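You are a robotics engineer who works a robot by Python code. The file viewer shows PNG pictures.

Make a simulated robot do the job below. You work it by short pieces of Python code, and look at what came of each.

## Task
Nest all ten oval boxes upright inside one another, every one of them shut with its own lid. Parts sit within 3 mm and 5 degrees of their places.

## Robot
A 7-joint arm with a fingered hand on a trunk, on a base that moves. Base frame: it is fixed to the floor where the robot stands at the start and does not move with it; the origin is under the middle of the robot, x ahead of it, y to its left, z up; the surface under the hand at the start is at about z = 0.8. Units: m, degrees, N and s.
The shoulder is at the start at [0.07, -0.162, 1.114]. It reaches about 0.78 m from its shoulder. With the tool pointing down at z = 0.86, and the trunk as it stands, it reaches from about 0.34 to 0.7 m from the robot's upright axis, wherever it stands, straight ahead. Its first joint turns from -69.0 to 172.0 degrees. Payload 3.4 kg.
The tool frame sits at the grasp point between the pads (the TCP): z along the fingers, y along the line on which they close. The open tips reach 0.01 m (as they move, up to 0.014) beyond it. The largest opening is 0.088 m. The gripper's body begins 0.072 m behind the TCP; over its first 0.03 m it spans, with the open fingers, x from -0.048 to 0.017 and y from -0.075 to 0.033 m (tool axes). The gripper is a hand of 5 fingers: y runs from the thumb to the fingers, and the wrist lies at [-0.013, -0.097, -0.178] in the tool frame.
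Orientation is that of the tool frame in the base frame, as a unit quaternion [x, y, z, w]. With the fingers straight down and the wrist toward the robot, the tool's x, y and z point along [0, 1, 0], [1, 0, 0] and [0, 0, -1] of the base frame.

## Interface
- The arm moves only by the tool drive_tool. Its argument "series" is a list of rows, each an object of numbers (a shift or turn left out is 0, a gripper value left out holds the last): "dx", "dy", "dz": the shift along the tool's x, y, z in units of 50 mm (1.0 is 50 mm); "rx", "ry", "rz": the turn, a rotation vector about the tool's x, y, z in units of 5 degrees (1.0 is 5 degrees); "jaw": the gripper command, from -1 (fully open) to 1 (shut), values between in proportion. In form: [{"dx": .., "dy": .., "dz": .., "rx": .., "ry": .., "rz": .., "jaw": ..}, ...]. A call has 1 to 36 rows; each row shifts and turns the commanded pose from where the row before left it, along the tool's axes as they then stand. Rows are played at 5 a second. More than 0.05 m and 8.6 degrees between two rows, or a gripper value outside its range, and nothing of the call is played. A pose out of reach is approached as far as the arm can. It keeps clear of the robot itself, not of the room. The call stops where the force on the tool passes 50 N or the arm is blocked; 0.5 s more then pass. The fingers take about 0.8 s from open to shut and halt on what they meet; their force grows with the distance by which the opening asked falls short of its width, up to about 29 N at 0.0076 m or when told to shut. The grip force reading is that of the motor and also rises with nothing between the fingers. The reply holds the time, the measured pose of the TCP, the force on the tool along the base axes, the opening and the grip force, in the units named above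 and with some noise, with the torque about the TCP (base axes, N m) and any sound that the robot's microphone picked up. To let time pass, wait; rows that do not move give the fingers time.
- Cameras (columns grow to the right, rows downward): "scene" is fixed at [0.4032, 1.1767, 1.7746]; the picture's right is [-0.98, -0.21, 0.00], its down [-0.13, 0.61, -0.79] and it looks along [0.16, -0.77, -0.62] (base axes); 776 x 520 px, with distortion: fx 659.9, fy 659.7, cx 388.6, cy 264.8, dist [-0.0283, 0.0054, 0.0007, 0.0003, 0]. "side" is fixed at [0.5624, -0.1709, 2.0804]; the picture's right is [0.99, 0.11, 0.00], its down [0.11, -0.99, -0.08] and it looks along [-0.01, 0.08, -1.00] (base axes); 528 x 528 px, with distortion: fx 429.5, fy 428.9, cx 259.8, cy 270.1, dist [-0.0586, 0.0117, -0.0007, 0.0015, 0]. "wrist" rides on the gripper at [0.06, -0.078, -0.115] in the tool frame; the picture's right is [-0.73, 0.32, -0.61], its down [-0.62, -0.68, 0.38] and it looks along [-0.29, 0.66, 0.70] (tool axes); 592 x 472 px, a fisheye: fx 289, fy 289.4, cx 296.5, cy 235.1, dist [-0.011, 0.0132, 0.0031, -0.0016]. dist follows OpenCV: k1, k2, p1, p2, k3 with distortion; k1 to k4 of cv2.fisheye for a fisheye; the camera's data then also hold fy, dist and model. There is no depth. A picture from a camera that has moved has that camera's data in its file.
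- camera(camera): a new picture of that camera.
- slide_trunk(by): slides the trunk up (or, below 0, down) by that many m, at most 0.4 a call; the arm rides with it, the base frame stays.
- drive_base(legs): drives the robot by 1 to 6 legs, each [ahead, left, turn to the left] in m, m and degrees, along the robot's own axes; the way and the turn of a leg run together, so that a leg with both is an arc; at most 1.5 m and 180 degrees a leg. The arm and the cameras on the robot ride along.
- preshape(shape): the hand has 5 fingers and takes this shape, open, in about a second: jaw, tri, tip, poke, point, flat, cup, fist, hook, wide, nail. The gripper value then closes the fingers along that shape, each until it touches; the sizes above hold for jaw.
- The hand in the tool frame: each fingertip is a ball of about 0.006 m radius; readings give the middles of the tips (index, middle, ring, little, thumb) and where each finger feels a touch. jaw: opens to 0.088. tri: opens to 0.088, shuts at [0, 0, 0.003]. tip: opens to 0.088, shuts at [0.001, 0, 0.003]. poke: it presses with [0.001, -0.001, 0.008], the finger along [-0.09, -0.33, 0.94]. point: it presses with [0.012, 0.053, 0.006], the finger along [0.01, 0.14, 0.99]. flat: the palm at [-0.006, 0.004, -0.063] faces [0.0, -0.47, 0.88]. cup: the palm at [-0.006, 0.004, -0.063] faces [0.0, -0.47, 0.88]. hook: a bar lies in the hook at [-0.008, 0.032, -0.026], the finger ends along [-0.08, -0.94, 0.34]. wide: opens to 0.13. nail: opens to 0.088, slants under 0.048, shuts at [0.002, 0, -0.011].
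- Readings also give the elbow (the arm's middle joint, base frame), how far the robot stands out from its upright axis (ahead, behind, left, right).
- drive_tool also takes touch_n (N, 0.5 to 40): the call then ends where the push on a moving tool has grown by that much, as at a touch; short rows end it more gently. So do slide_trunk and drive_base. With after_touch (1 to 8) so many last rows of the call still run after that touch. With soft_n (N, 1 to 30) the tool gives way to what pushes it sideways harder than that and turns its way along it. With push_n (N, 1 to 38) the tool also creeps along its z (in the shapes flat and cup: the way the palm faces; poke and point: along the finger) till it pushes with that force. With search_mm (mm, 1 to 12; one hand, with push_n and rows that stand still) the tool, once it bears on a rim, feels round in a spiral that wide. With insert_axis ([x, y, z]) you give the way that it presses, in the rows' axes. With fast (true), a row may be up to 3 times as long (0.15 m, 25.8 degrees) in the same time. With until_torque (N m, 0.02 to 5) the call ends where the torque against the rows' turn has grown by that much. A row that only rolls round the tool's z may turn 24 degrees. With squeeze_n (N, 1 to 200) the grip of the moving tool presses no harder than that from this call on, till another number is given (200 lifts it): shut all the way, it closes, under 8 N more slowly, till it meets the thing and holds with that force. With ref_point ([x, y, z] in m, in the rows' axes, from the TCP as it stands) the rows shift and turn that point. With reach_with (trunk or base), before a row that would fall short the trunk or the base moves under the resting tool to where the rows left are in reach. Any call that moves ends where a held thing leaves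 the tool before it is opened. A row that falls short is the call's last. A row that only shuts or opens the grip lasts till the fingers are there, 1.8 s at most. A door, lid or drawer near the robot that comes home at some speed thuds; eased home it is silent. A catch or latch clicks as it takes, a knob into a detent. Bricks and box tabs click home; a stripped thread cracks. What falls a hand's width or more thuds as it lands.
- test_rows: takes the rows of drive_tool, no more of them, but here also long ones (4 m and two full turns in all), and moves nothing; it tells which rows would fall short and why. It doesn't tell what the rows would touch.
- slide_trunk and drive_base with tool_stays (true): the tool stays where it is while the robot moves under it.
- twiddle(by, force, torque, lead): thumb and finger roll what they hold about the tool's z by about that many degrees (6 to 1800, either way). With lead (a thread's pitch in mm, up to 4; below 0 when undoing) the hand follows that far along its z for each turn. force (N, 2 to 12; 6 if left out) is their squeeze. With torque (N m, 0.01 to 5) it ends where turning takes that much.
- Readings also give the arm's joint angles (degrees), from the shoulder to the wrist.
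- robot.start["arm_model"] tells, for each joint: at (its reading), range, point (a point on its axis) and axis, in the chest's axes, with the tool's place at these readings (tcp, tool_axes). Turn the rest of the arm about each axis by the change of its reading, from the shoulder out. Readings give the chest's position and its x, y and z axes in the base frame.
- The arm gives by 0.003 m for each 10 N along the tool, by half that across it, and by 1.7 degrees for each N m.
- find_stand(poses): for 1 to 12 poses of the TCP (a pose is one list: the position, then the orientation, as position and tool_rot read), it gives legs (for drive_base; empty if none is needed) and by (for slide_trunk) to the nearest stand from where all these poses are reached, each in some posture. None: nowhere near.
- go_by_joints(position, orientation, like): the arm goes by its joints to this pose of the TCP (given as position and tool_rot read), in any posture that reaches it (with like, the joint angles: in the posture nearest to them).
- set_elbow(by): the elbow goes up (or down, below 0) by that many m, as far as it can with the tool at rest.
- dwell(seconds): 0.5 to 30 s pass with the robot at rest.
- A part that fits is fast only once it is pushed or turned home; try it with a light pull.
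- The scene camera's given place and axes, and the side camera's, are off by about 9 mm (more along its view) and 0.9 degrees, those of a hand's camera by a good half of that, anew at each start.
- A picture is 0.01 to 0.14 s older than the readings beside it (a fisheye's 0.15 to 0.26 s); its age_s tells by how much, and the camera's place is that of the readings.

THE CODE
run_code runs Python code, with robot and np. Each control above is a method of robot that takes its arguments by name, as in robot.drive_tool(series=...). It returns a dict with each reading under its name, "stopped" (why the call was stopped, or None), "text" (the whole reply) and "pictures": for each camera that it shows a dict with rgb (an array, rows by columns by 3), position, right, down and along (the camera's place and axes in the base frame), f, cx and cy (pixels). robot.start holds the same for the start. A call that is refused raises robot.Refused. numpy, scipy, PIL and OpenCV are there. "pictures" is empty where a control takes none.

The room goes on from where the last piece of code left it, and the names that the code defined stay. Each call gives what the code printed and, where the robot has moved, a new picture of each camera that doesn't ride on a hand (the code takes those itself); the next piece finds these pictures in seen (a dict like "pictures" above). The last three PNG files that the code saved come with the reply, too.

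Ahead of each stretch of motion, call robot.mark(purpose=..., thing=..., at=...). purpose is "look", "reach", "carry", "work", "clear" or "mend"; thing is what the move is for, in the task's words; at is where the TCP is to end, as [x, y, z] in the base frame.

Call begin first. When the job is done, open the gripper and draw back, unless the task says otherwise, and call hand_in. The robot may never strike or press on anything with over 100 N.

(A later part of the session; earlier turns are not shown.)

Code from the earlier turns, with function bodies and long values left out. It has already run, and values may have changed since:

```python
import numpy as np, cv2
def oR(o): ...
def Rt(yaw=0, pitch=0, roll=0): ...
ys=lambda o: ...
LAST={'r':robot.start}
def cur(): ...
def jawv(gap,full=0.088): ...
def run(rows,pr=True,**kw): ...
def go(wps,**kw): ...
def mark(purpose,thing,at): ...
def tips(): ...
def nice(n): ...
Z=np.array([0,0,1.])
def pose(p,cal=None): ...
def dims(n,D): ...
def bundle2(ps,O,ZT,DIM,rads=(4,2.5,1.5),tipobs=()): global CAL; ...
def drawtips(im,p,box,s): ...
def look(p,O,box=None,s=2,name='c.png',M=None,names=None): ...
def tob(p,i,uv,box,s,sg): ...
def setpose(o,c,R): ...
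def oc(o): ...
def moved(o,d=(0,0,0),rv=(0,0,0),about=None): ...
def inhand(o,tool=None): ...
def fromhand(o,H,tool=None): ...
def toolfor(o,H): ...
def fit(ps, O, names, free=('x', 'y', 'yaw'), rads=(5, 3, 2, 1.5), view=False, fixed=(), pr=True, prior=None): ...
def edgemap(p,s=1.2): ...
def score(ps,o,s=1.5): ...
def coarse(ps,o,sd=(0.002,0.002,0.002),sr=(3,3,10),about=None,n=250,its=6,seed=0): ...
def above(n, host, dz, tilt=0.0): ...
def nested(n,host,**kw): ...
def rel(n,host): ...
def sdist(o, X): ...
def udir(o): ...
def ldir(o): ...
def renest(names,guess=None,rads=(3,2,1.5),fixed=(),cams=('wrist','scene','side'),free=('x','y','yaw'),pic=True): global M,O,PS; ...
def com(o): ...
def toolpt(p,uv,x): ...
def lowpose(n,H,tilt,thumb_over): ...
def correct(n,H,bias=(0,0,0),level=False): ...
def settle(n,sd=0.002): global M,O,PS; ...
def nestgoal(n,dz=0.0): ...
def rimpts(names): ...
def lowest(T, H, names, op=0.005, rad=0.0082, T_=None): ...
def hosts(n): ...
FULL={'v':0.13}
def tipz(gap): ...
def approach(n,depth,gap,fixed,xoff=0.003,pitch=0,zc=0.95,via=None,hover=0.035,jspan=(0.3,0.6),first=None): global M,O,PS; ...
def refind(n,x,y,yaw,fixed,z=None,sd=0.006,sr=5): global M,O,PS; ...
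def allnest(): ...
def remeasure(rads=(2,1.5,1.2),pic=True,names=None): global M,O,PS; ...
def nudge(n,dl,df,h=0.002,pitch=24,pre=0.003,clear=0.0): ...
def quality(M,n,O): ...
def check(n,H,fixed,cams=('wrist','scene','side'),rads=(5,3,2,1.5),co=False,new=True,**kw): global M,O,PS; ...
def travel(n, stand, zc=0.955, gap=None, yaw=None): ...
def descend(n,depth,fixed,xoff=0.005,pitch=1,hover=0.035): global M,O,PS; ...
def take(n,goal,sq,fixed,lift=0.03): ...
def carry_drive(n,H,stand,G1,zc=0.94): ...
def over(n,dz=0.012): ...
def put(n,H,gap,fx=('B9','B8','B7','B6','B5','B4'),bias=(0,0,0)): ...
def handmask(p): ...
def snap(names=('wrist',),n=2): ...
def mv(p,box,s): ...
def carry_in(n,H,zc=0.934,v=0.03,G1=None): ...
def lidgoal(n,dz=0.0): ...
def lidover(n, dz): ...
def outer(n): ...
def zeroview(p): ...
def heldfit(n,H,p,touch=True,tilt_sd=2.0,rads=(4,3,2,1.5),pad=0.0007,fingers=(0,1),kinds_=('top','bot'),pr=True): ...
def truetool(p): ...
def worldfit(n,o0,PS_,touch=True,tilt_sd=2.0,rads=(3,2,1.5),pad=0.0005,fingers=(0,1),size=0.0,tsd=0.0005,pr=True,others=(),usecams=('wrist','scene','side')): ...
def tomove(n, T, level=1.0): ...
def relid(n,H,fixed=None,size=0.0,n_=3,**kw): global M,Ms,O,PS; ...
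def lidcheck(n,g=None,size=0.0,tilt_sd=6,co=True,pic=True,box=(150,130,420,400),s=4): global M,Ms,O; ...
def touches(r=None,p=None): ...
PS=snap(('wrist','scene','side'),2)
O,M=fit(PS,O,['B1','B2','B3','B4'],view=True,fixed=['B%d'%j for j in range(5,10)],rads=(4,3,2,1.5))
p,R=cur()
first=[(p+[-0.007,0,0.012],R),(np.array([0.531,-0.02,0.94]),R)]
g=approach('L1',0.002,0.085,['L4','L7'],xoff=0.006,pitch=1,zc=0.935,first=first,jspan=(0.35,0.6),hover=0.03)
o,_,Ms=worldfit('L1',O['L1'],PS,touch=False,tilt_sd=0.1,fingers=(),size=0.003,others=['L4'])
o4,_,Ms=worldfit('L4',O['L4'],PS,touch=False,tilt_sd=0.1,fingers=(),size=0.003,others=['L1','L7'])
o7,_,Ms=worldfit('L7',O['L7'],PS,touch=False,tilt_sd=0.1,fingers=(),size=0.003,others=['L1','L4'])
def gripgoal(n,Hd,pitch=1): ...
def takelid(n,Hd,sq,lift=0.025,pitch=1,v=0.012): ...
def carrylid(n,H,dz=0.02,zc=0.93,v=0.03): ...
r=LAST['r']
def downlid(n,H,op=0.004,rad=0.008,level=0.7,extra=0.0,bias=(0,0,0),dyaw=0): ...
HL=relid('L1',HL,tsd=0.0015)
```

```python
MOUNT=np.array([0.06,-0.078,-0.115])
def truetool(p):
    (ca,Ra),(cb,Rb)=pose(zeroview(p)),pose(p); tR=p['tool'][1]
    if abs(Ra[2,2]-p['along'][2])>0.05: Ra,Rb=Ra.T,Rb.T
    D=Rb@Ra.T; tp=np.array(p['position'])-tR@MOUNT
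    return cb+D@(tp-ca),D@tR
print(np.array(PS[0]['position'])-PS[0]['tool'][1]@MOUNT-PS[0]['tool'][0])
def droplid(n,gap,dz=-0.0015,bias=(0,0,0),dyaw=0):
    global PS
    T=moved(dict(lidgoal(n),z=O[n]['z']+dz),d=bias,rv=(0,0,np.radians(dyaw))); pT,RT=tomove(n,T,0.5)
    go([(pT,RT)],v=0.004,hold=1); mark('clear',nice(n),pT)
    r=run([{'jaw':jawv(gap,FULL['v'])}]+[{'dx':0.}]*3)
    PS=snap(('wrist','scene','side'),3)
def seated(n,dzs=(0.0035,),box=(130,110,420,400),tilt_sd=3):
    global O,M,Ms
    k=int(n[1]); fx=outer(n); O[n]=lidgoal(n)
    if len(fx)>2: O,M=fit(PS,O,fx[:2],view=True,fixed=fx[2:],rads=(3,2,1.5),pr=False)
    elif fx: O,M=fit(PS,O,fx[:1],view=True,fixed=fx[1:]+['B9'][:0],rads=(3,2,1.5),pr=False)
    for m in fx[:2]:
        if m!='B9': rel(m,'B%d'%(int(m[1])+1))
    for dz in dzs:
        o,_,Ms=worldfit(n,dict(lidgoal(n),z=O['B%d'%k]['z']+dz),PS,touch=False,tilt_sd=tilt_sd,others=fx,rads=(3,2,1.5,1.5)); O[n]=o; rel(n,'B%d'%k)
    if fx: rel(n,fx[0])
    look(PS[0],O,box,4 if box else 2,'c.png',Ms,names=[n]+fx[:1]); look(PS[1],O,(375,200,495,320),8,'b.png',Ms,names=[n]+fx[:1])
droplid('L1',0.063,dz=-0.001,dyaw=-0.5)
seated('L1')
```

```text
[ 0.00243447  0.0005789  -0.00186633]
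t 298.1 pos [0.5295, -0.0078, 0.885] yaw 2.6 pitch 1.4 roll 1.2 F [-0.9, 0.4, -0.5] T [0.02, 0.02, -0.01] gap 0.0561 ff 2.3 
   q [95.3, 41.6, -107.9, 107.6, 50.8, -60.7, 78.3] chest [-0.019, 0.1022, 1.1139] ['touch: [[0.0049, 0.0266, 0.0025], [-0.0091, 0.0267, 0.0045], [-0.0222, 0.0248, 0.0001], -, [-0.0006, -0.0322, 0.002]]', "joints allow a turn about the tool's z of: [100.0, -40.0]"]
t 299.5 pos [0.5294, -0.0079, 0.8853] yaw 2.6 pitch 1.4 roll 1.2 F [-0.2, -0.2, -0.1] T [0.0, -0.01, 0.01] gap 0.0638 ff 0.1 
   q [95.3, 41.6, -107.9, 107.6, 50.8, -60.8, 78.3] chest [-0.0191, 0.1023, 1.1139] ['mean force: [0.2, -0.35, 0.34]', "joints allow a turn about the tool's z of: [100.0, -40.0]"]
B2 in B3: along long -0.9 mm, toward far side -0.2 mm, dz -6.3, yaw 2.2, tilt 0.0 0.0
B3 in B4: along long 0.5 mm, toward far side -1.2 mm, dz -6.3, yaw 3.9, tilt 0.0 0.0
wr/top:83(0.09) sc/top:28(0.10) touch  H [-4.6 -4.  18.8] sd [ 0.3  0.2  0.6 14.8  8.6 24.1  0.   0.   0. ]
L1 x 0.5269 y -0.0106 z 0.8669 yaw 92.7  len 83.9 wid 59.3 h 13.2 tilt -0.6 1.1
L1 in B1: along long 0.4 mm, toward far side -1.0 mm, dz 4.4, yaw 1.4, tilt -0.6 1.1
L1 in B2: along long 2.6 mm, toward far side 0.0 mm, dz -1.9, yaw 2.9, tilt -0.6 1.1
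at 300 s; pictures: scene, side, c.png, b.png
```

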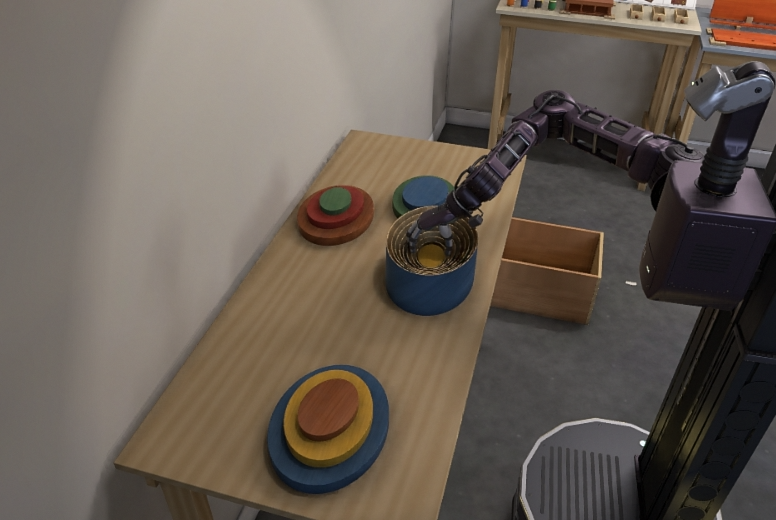

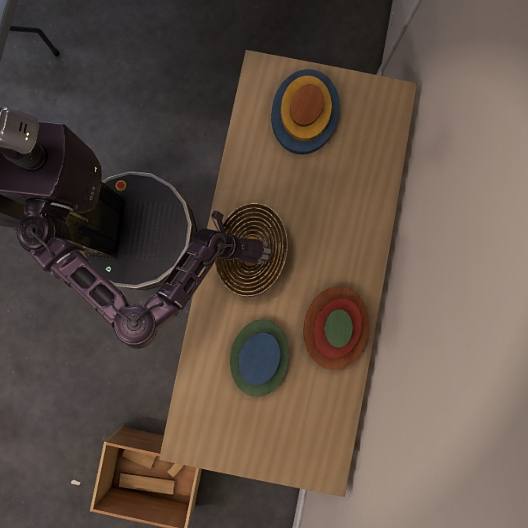

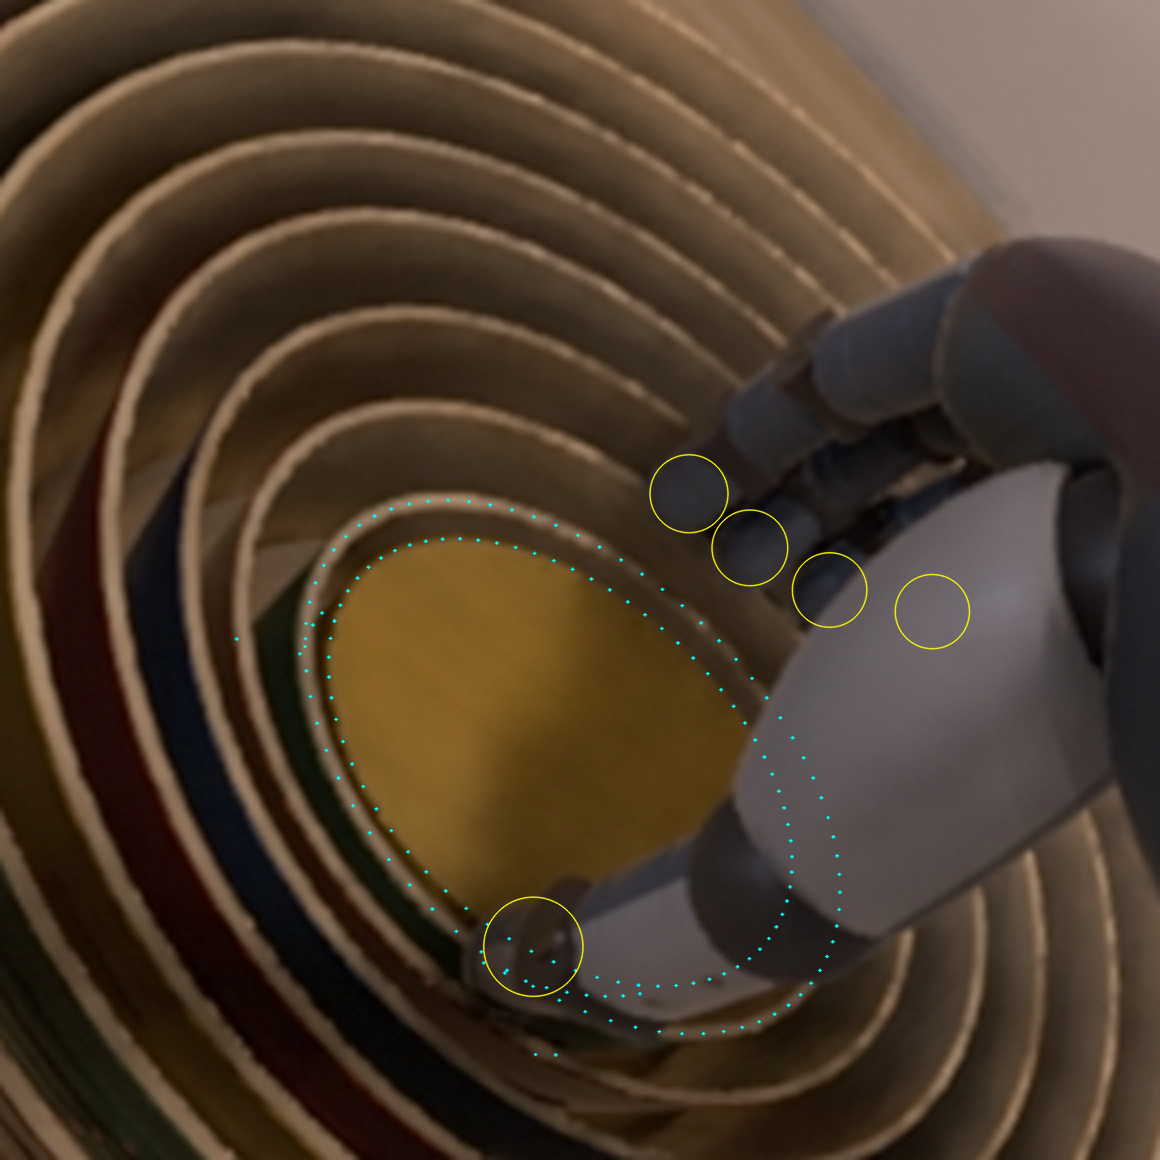

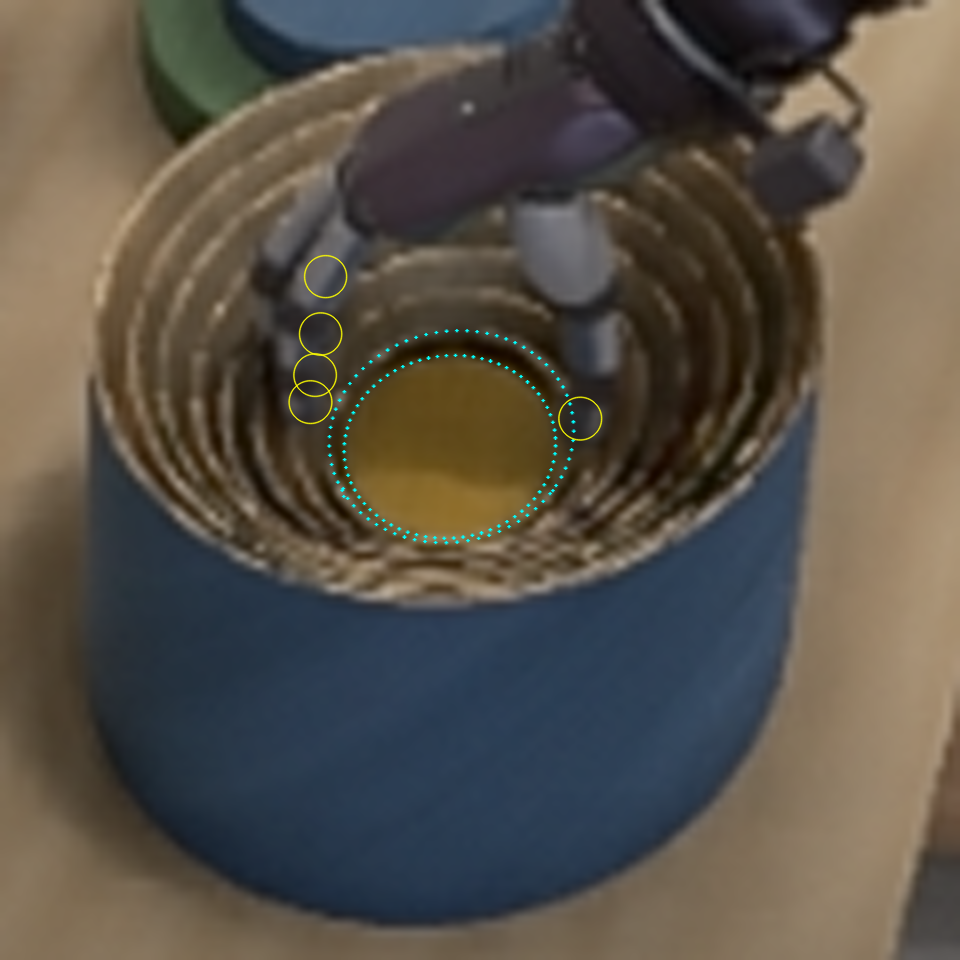

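```python
O['L1'].update(tx=0.,ty=0.); TOP=0.004
ok=travel('L2',(0.15,0.05),zc=0.94,gap=0.102)
if ok:
    o=O['L2']; tgt=oc(o)+ldir(o)*0.006+0.03*Z
    go([(tgt,Rt(ys(o),1))],v=0.026,hold=1)
    PS=snap(('wrist','scene','side'),3)
    O,M=fit(PS,O,['L2','L5','L8'],view=True)
    o,H_,Ms=worldfit('L2',O['L2'],PS,touch=False,tilt_sd=0.1,fingers=(),size=0.003,others=['L5'])
    o5,_,Ms=worldfit('L5',O['L5'],PS,touch=False,tilt_sd=0.1,fingers=(),size=0.003,others=['L2','L8'])
    o8,_,Ms=worldfit('L8',O['L8'],PS,touch=False,tilt_sd=0.1,fingers=(),size=0.003,others=['L2','L5'])
    print(truetool(PS[0])[0]-cur()[0])
    look(PS[0],O,None,2,'c.png',M,names=['L2','L5','L8']);
```

```text
t 301.6 pos [0.6339, -0.152, 0.9386] yaw 2.8 pitch 1.1 roll 0.3 F [0.0, -0.3, 0.2] T [-0.01, -0.02, 0.0] gap 0.1004 ff 0.1 
   q [97.6, 44.7, -104.0, 72.0, 79.0, -49.0, 31.4] chest [-0.0191, 0.1018, 1.1165] ["joints allow a turn about the tool's z of: [80.0, -50.0]"]
t 303.4 pos [0.8014, -0.2033, 0.9378] yaw 2.8 pitch 1.1 roll 0.3 F [-0.9, -0.6, 0.1] T [0.0, 0.05, 0.01] gap 0.1004 ff 0.2 
   q [97.6, 44.7, -104.0, 72.1, 78.9, -49.0, 31.5] chest [0.1488, 0.049, 1.1165] 
t 304.6 pos [0.8019, -0.1978, 0.8894] yaw 2.8 pitch 1.2 roll -0.1 F [0.1, -0.2, -0.3] T [-0.01, 0.0, -0.03] gap 0.1004 ff 0.0 
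   q [92.0, 43.5, -104.5, 71.2, 74.1, -44.3, 34.9] chest [0.1488, 0.0498, 1.1172] ["joints allow a turn about the tool's z of: [90.0, -50.0]"]
wr/L2/top:66(0.22) wr/L2/bot:43(0.23) wr/L5/top:91(0.17) wr/L5/bot:30(0.24) wr/L8/top:101(0.14) sc/L2/top:21(0.07) sc/L5/top:32(0.23) sc/L8/top:47(0.12) sc/L8/bot:28(0.10) si/L2/top:5(0.07) si/L5/top:23(0.21) si/L8/top:44(0.14)
L2 x 0.8021 y -0.2042 z 0.8587 yaw 91.9  len 109.7 wid 78.7 h 15.5 tilt 0.0 0.0
L5 x 0.8020 y -0.2041 z 0.8432 yaw 76.3  len 178.6 wid 134.1 h 19.6 tilt 0.0 0.0
L8 x 0.8020 y -0.2043 z 0.8236 yaw 85.6  len 247.4 wid 189.4 h 23.8 tilt 0.0 0.0
view [array([ 0.1,  0.6, -0.8, -0.5, -2.1,  0.9])]
wr/top:66(0.07) wr/bot:44(0.08) sc/top:39(0.06) si/top:11(0.11) touch  H [-7.5 -1.1 31.4] sd [0.2 0.2 0.3 1.8 1.7 4.4 0.3 0.1 0.3]
L2 x 0.8019 y -0.2040 z 0.8587 yaw 92.4  len 109.8 wid 78.9 h 13.7 tilt 0.0 -0.0
wr/top:91(0.13) wr/bot:31(0.14) sc/top:61(0.17) si/top:49(0.13) touch  H [-7.5 -1.6 46.3] sd [0.1 0.1 0.2 1.7 3.1 3.3 0.1 0.1 0.7]
L5 x 0.8017 y -0.2040 z 0.8438 yaw 76.6  len 178.2 wid 133.9 h 18.3 tilt -0.1 -0.1
wr/top:102(0.16) sc/top:95(0.11) sc/bot:57(0.09) si/top:80(0.08) touch  H [-7.9 -1.7 67. ] sd [0.1 0.1 0.1 1.1 1.5 2.3 0.1 0.1 0.3]
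L8 x 0.8021 y -0.2043 z 0.8231 yaw 85.6  len 247.6 wid 190.1 h 23.4 tilt 0.0 -0.0
[0.00011735 0.00135481 0.00074585]
at 305 s; pictures: scene, side, c.png
```

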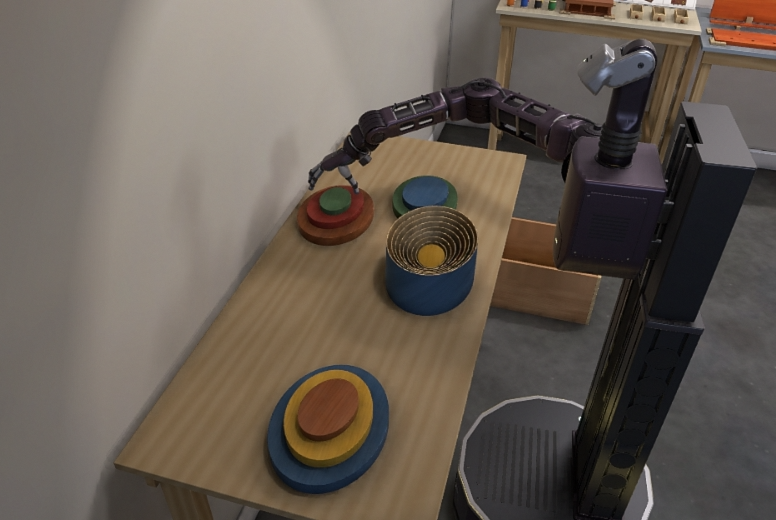

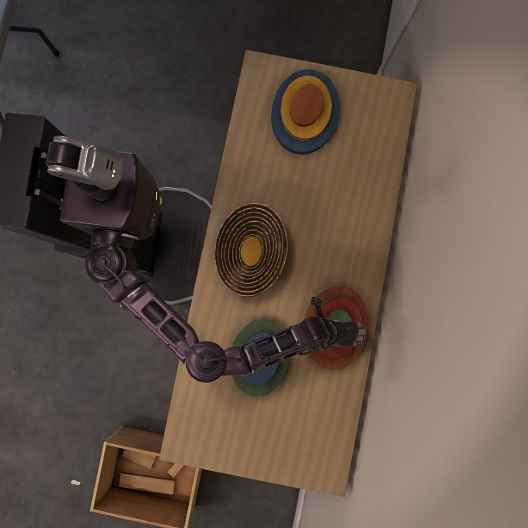

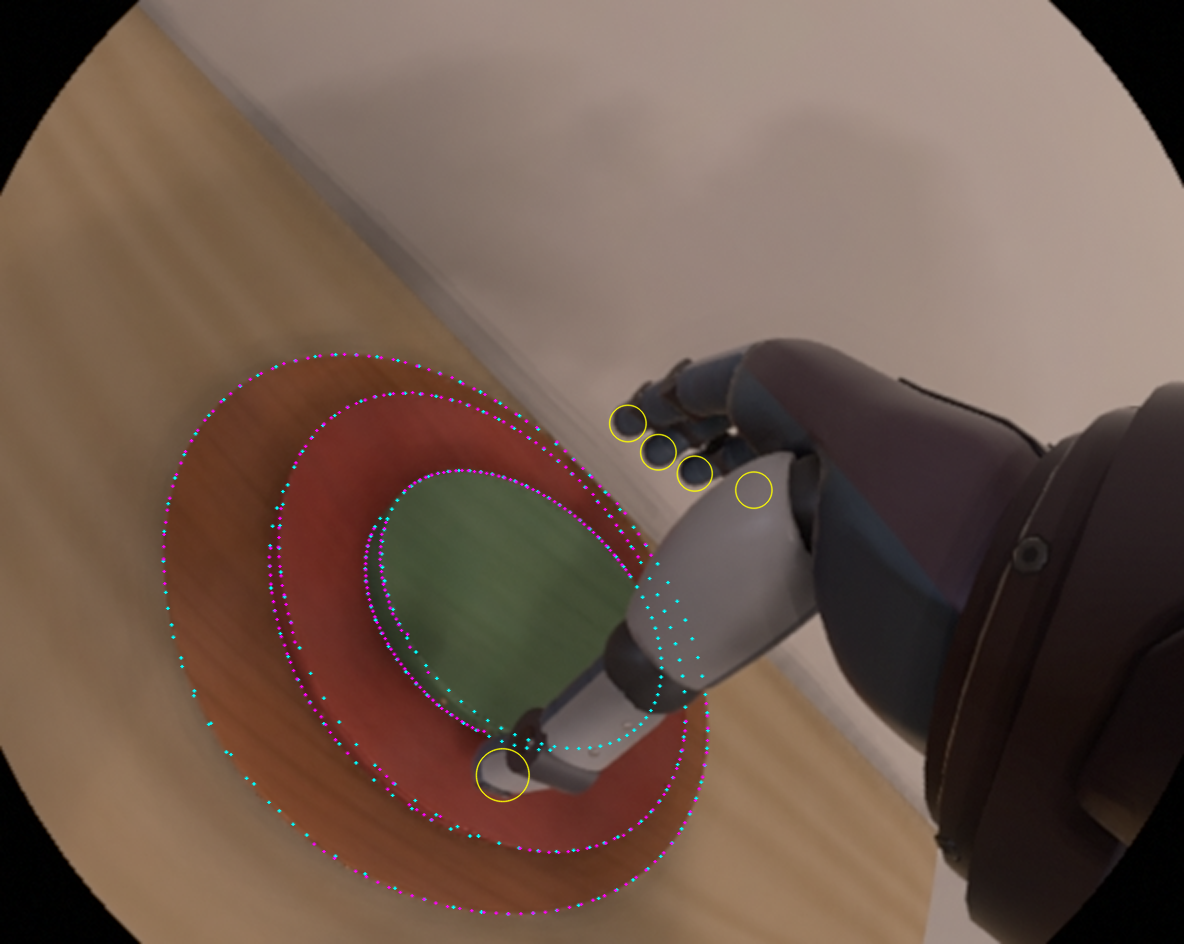

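```python
O['L2']=dict(o,h=0.0143,tx=0.,ty=0.); O['L5']=dict(o5,h=0.019,tx=0.,ty=0.); O['L8']=dict(o8,tx=0.,ty=0.)
HL=takelid('L2',(-0.006,-0.0015,0.0),4.5)
r=LAST['r']
if sum(t is not None for t in r.get('touch',[]))>=3:
    ok=carry_drive('L2',HL,(-0.02,0.10),lidover('L2',0.022),zc=0.93)
    run([{'dx':0.}]*2,pr=False)
    HL=relid('L2',HL,size=0.0005,tsd=0.0015)
    look(PS[0],O,(110,90,430,410),4,'c.png',Ms,names=['L2','B2','B3']);
```

```text
t 305.7 pos [0.804, -0.199, 0.8584] yaw 2.3 pitch 1.2 roll -0.1 F [0.2, 0.5, 0.6] T [0.01, -0.01, 0.03] gap 0.1004 ff 0.0 
   q [88.1, 42.4, -104.5, 68.9, 72.0, -41.2, 36.1] chest [0.1489, 0.0499, 1.1172] ["joints allow a turn about the tool's z of: [90.0, -50.0]"]
t 307.6 pos [0.8036, -0.1993, 0.8589] yaw 2.3 pitch 1.2 roll -0.1 F [0.3, 0.1, 1.0] T [-0.04, 0.04, -0.02] gap 0.0758 ff 4.5 
   q [88.1, 42.5, -104.5, 68.9, 72.1, -41.2, 36.1] chest [0.1488, 0.0499, 1.1172] ['mean force: [-0.01, -0.13, 0.18]', 'touch: [[0.0054, 0.0362, 0.0029], [-0.0091, 0.0364, 0.0031], [-0.0216, 0.035, 0.0003], -, [0.0005, -0.0407, -0.0028]]', "joints allow a turn about the tool's z of: [90.0, -50.0]"]
[[0.0047, 0.041, 0.0026], [-0.0094, 0.0418, 0.0036], [-0.0227, 0.0398, 0.0001], [-0.0364, 0.0358, -0.01], [0.0001, -0.0471, 0.0024]]
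t 310.0 pos [0.6952, -0.0578, 0.9438] yaw 0.2 pitch 1.0 roll -0.0 F [-0.3, -0.1, -0.4] T [0.0, -0.02, -0.03] gap 0.076 ff 4.6 
   q [102.7, 40.8, -106.0, 108.5, 59.4, -67.0, 76.6] chest [0.1467, 0.0498, 1.1156] ['touch: [[0.0047, 0.0376, 0.0037], [-0.0085, 0.0375, 0.0027], [-0.0224, 0.0352, -0.0005], -, [0.001, -0.0406, -0.0012]]', "joints allow a turn about the tool's z of: [80.0, -110.0]"]
t 311.8 pos [0.5273, -0.0066, 0.9427] yaw 0.2 pitch 0.8 roll -0.0 F [-0.2, -0.6, 0.5] T [-0.01, -0.02, -0.04] gap 0.0758 ff 4.6 
   q [102.7, 40.8, -106.0, 108.4, 59.6, -66.9, 76.4] chest [-0.0216, 0.0999, 1.1166] ['touch: [[0.0052, 0.0353, 0.0029], [-0.0093, 0.0379, 0.0029], [-0.0221, 0.0352, -0.0005], -, [-0.0003, -0.0407, -0.0024]]']
t 312.9 pos [0.5287, -0.0074, 0.9063] yaw -0.2 pitch 1.1 roll 0.3 F [0.0, -0.1, -0.6] T [0.01, 0.01, -0.01] gap 0.0756 ff 3.9 
   q [97.7, 40.4, -107.1, 107.9, 53.3, -65.0, 79.8] chest [-0.0212, 0.0998, 1.1166] ['touch: [[0.0051, 0.0362, 0.0032], [-0.0086, 0.0369, 0.0028], [-0.0218, 0.035, -0.0007], -, [-0.0008, -0.0407, -0.0026]]', "joints allow a turn about the tool's z of: [90.0, -110.0]"]
wr/top:87(0.20) wr/bot:39(0.13) sc/top:40(0.15) sc/bot:23(0.04) si/top:18(0.19) touch [-0.4  0.5  0.4  0.2] H [-5.2 -2.2 -1.1] sd [0.2 0.3 0.3 6.1 7.1 9.  0.3 0.2 0.2]
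L2 x 0.5278 y -0.0112 z 0.9076 yaw 89.0  len 109.2 wid 78.0 h 14.3 tilt 0.8 -1.6
L2 in B2: along long 2.0 mm, toward far side 1.0 mm, dz 38.8, yaw -0.8, tilt 0.8 -1.6
view [-0.8 -1.4 -0.7 -0.1  0.7 -2.4]
at 313 s; pictures: scene, side, c.png
```

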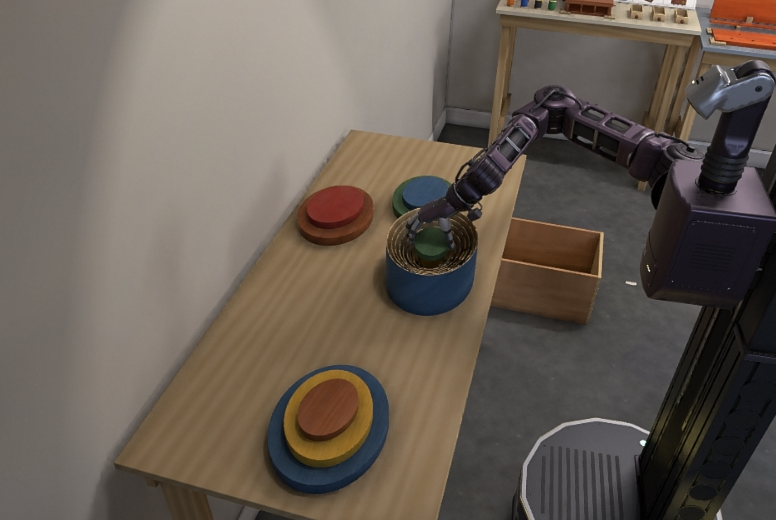

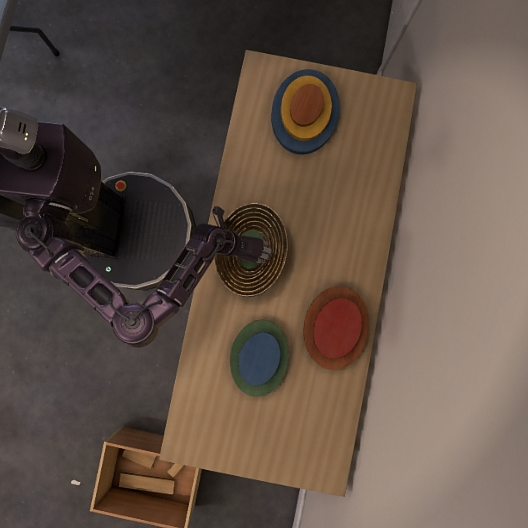

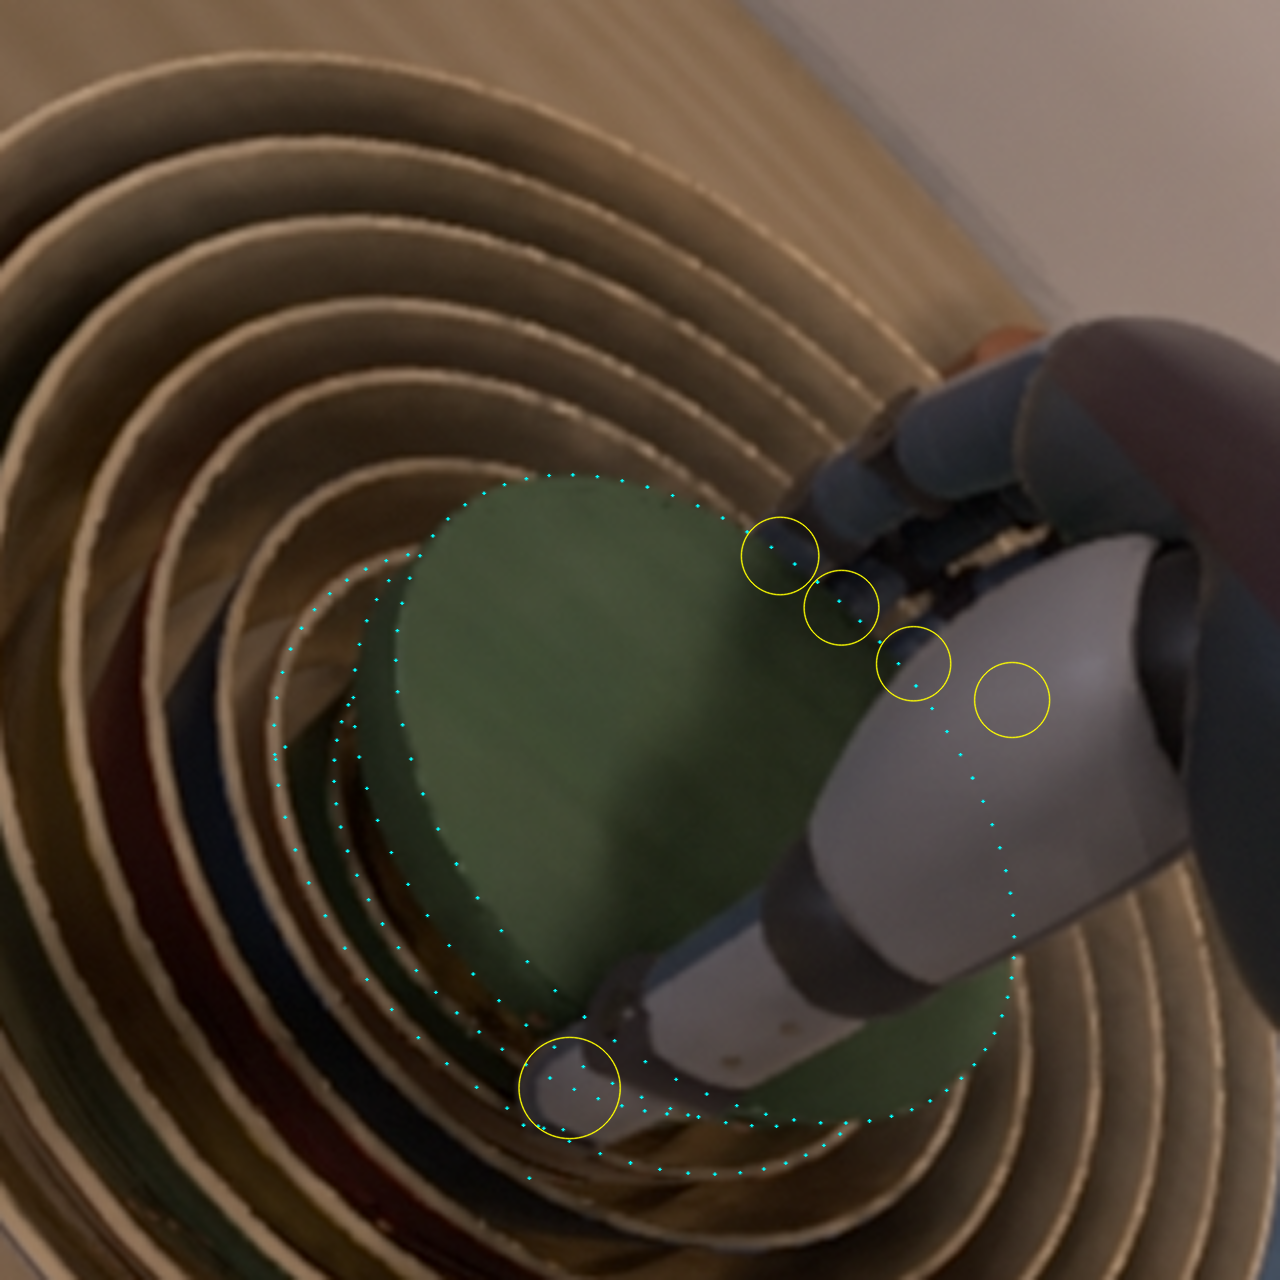

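```python
def offs(n):
    b=O['B'+n[1]]; d=oc(O[n])-oc(b); dy=np.degrees((O[n]['yaw']-b['yaw']+np.pi/2)%np.pi-np.pi/2); return np.hypot(*d[:2]),dy
def letgo(n,gap):
    global PS
    mark('clear',nice(n),cur()[0]); r=run([{'jaw':jawv(gap,FULL['v'])}]+[{'dx':0.}]*3); PS=snap(('wrist','scene','side'),3)
def putlid(n,H,gap,extra=-0.0005,box=(110,90,430,410),**kw):
    downlid(n,H,extra=extra,**kw); H=relid(n,H,tsd=0.0015); d,dy=offs(n)
    if d>0.003 or abs(O[n]['tx'])+abs(O[n]['ty'])>0.1:
        look(PS[0],O,box,4,'c.png',Ms,names=[n,'B'+n[1]]); print('NOT RELEASED'); return H
    if d>0.0007 or abs(dy)>1.5: droplid(n,gap,dz=0)
    else: letgo(n,gap)
    seated(n,box=box); return H
HL=putlid('L2',HL,0.083)
```

```text
lower edge above rim 9.568925660715543
t 314.7 pos [0.5281, -0.0098, 0.8914] yaw 0.3 pitch 0.2 roll -0.3 F [0.0, 0.6, 0.3] T [-0.04, -0.03, 0.01] gap 0.0738 ff 1.8 
   q [96.0, 40.3, -107.6, 107.0, 52.6, -64.1, 79.0] chest [-0.0211, 0.0998, 1.1166] ['mean force: [-0.08, -0.06, 0.08]', 'touch: [[0.0052, 0.0356, 0.0031], [-0.0088, 0.0357, 0.0036], [-0.0222, 0.0351, 0.0], -, [-0.0001, -0.0417, -0.0027]]', "joints allow a turn about the tool's z of: [90.0, -110.0]"]
wr/top:89(0.21) wr/bot:17(0.11) sc/top:35(0.09) sc/bot:6(0.13) si/top:13(0.21) touch [-0.3 -0.9  0.3  0.6] H [-5.6 -2.3 -1.8] sd [0.1 0.1 0.2 2.8 3.4 5.6 0.  0.  0. ]
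L2 x 0.5267 y -0.0143 z 0.8929 yaw 90.0  len 109.2 wid 78.0 h 14.3 tilt -0.0 0.0
L2 in B2: along long -1.1 mm, toward far side -0.1 mm, dz 24.1, yaw 0.2, tilt -0.0 0.0
view [-0.1 -0.2 -0.9  0.3  0.3 -0.8]
t 315.4 pos [0.5284, -0.0081, 0.8907] yaw 0.3 pitch 0.2 roll -0.3 F [-0.3, 0.0, -0.2] T [0.0, 0.03, 0.08] gap 0.0738 ff 1.9 
   q [96.0, 40.1, -107.6, 106.9, 52.6, -64.2, 79.0] chest [-0.0212, 0.0998, 1.1166] ['touch: [[0.0055, 0.0362, 0.0035], [-0.0091, 0.0362, 0.0034], [-0.0215, 0.036, 0.0006], -, [0.0003, -0.0414, -0.0027]]', "joints allow a turn about the tool's z of: [90.0, -110.0]"]
t 317.0 pos [0.528, -0.008, 0.891] yaw 0.3 pitch 0.2 roll -0.3 F [-1.7, 0.5, 0.3] T [0.01, 0.03, -0.03] gap 0.0802 ff 0.0 
   q [96.0, 40.1, -107.6, 106.9, 52.6, -64.2, 79.0] chest [-0.0215, 0.0998, 1.1166] ['mean force: [-0.32, -0.07, 0.01]', 'touch: [-, [-0.0136, 0.0495, 0.0105], -, -, -]', "joints allow a turn about the tool's z of: [90.0, -110.0]"]
B3 in B4: along long 0.6 mm, toward far side -0.8 mm, dz -6.3, yaw 3.7, tilt 0.0 0.0
B4 in B5: along long -1.0 mm, toward far side 1.8 mm, dz -6.3, yaw 3.6, tilt 0.0 0.0
wr/top:92(0.17) wr/bot:9(0.73) sc/top:33(0.61) si/top:8(0.15) touch  H [-5.5 -0.6 20.1] sd [0.2 0.1 0.3 6.4 4.7 9.6 0.  0.  0. ]
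L2 x 0.5283 y -0.0131 z 0.8714 yaw 88.3  len 109.2 wid 78.0 h 14.3 tilt -1.4 -0.2
L2 in B2: along long 0.1 mm, toward far side 1.4 mm, dz 2.6, yaw -1.5, tilt -1.4 -0.2
L2 in B3: along long -0.8 mm, toward far side 1.1 mm, dz -3.7, yaw 0.8, tilt -1.4 -0.2
at 317 s; pictures: scene, side, c.png, b.png
```

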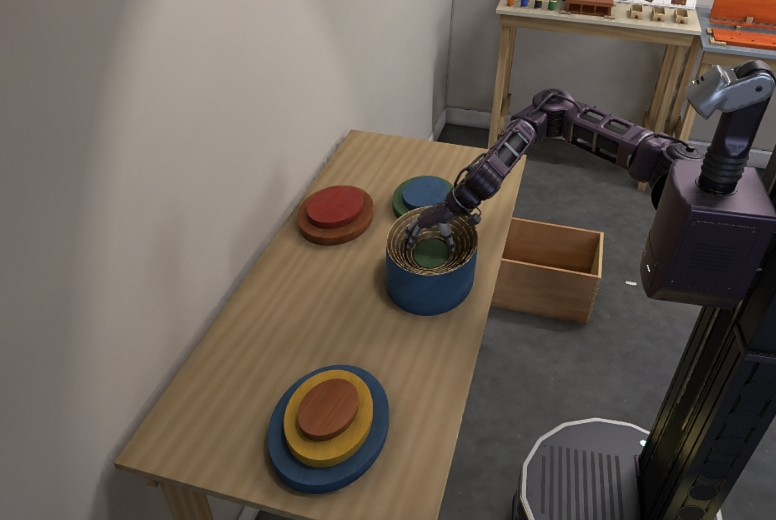

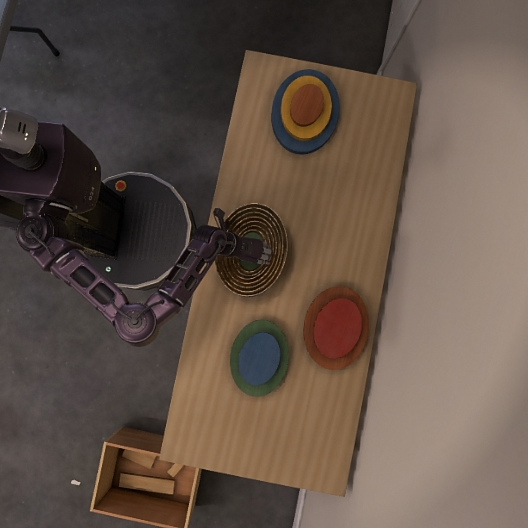

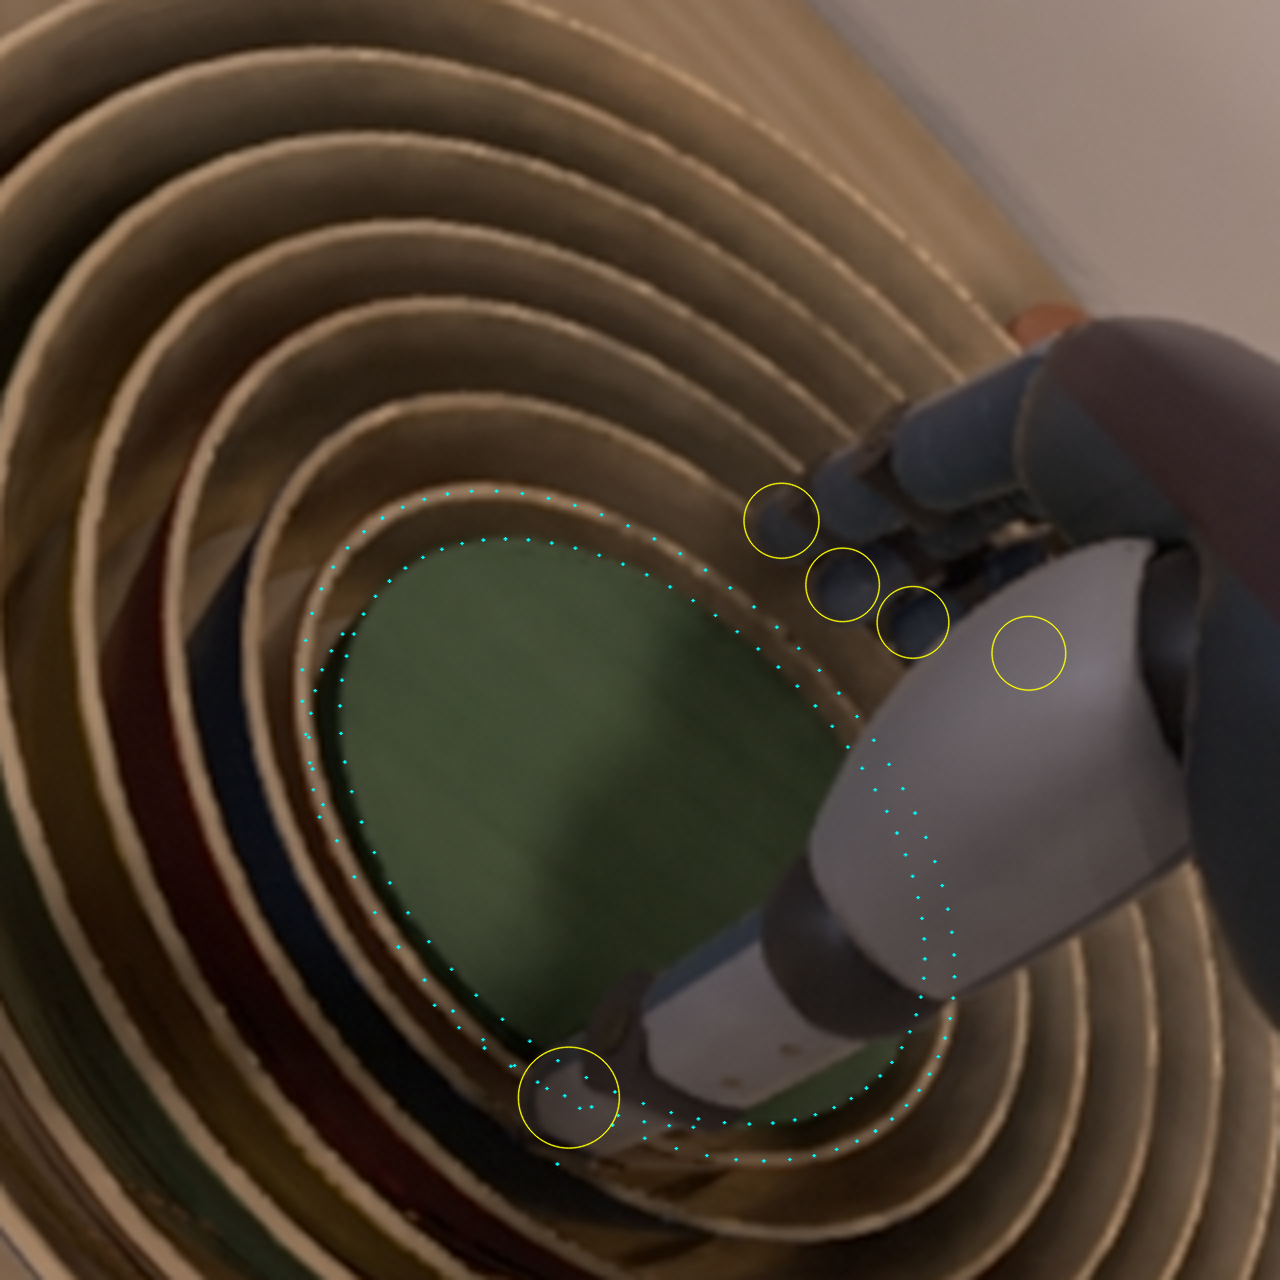

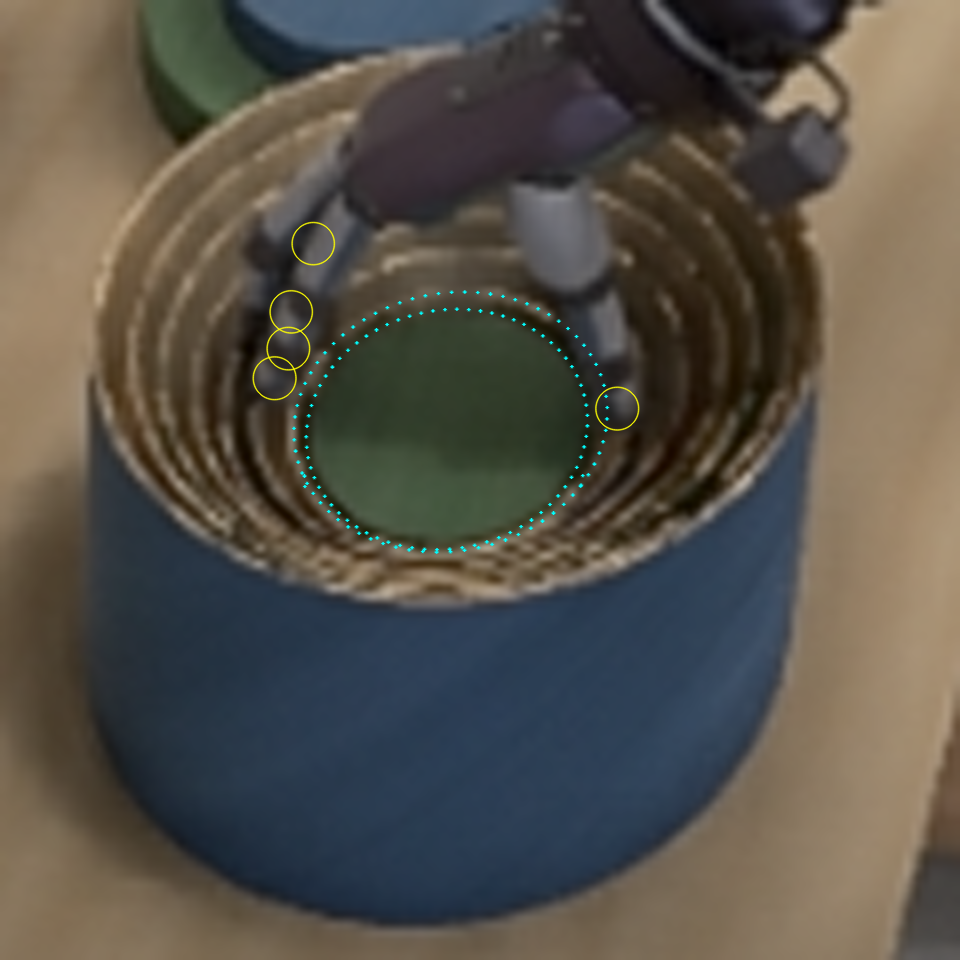

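```python
O['L2'].update(tx=0.,ty=0.)
def tolid(n,stand,gap,under,zc=0.945,xoff=0.006,hover=0.028,pitch=2):
    global PS,O,M,Ms
    if stand is not None and not travel(n,stand,zc=zc,gap=gap): return False
    o=O[n]; tgt=oc(o)+ldir(o)*xoff+hover*Z
    go([(tgt,Rt(ys(o),pitch))],v=0.026,hold=1)
    PS=snap(('wrist','scene','side'),3)
    O,M=fit(PS,O,[n]+under,view=True)
    o,H_,Ms=worldfit(n,O[n],PS,touch=False,tilt_sd=0.1,fingers=(),size=0.002,others=under)
    O[n]=dict(o,tx=0.,ty=0.); print(truetool(PS[0])[0]-cur()[0])
    look(PS[0],O,None,2,'c.png',M,names=[n]+under); return True
tolid('L3',(0.04,0.52),0.119,['L6','L9'])
o6,_,Ms=worldfit('L6',O['L6'],PS,touch=False,tilt_sd=0.1,fingers=(),size=0.003,others=['L3','L9'])
o9,_,Ms=worldfit('L9',O['L9'],PS,touch=False,tilt_sd=0.1,fingers=(),size=0.003,others=['L3','L6'])
```

```text
t 318.7 pos [0.5795, 0.0275, 0.9451] yaw -14.4 pitch 0.3 roll -0.1 F [0.3, 0.2, -0.4] T [-0.01, 0.0, -0.03] gap 0.119 ff 0.1 
   q [104.1, 25.2, -110.3, 90.2, 64.3, -70.3, 86.9] chest [-0.0207, 0.1006, 1.1179] ["joints allow a turn about the tool's z of: [60.0, -110.0]"]
t 321.1 pos [0.6401, 0.4519, 0.9453] yaw -14.2 pitch 0.5 roll -0.3 F [-0.2, 1.1, 1.0] T [-0.04, 0.01, -0.01] gap 0.119 ff 0.0 
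   q [104.1, 25.2, -110.3, 90.2, 64.2, -70.3, 86.9] chest [0.041, 0.5241, 1.1181] 
t 322.2 pos [0.6421, 0.4521, 0.8903] yaw -14.2 pitch 1.8 roll 0.2 F [0.1, -0.4, 0.6] T [-0.02, 0.01, -0.01] gap 0.119 ff 0.1 
   q [97.6, 24.2, -111.9, 89.4, 56.2, -67.3, 92.0] chest [0.0403, 0.5199, 1.1173] ["joints allow a turn about the tool's z of: [60.0, -50.0]"]
wr/L3/top:83(0.17) wr/L3/bot:44(0.14) wr/L6/top:88(0.18) wr/L6/bot:9(0.08) wr/L9/top:122(0.11) sc/L3/top:36(0.15) sc/L6/top:54(0.26) sc/L9/top:69(0.11) sc/L9/bot:46(0.11) si/L3/top:3(0.17) si/L6/top:12(0.19) si/L9/top:35(0.07)
L3 x 0.6412 y 0.4485 z 0.8628 yaw 75.5  len 132.7 wid 97.2 h 16.9 tilt 0.0 0.0
L6 x 0.6411 y 0.4488 z 0.8459 yaw 89.7  len 201.5 wid 152.5 h 21.0 tilt 0.0 0.0
L9 x 0.6414 y 0.4486 z 0.8249 yaw 85.4  len 270.3 wid 207.9 h 25.1 tilt 0.0 0.0
view [array([ 1.6, -2.8, -3.1,  0.3,  0.3, -0.8])]
wr/top:82(0.18) wr/bot:44(0.07) sc/top:70(0.13) si/top:6(0.11) touch  H [-4.  -2.6 31.9] sd [0.2 0.3 0.3 1.9 1.9 5.3 0.3 0.1 0.4]
L3 x 0.6412 y 0.4490 z 0.8631 yaw 76.0  len 131.6 wid 97.1 h 16.4 tilt 0.0 0.0
[0.00164565 0.00035723 0.0047504 ]
wr/top:88(0.08) wr/bot:6(0.14) sc/top:75(0.15) sc/bot:49(0.06) si/top:26(0.18) touch  H [-4.3 -3.2 48.8] sd [0.1 0.2 0.2 2.2 1.8 2.9 0.2 0.1 0.3]
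L6 x 0.6411 y 0.4488 z 0.8461 yaw 90.0  len 201.4 wid 153.0 h 20.0 tilt 0.1 -0.1
wr/top:119(0.07) sc/top:75(0.12) sc/bot:52(0.08) si/top:62(0.08) touch  H [-4.5 -3.6 70.4] sd [0.1 0.3 0.2 1.8 1.7 2.6 0.3 0.1 0.3]
L9 x 0.6414 y 0.4487 z 0.8245 yaw 85.3  len 270.2 wid 208.0 h 25.4 tilt 0.1 0.1
at 322 s; pictures: scene, side, c.png
```

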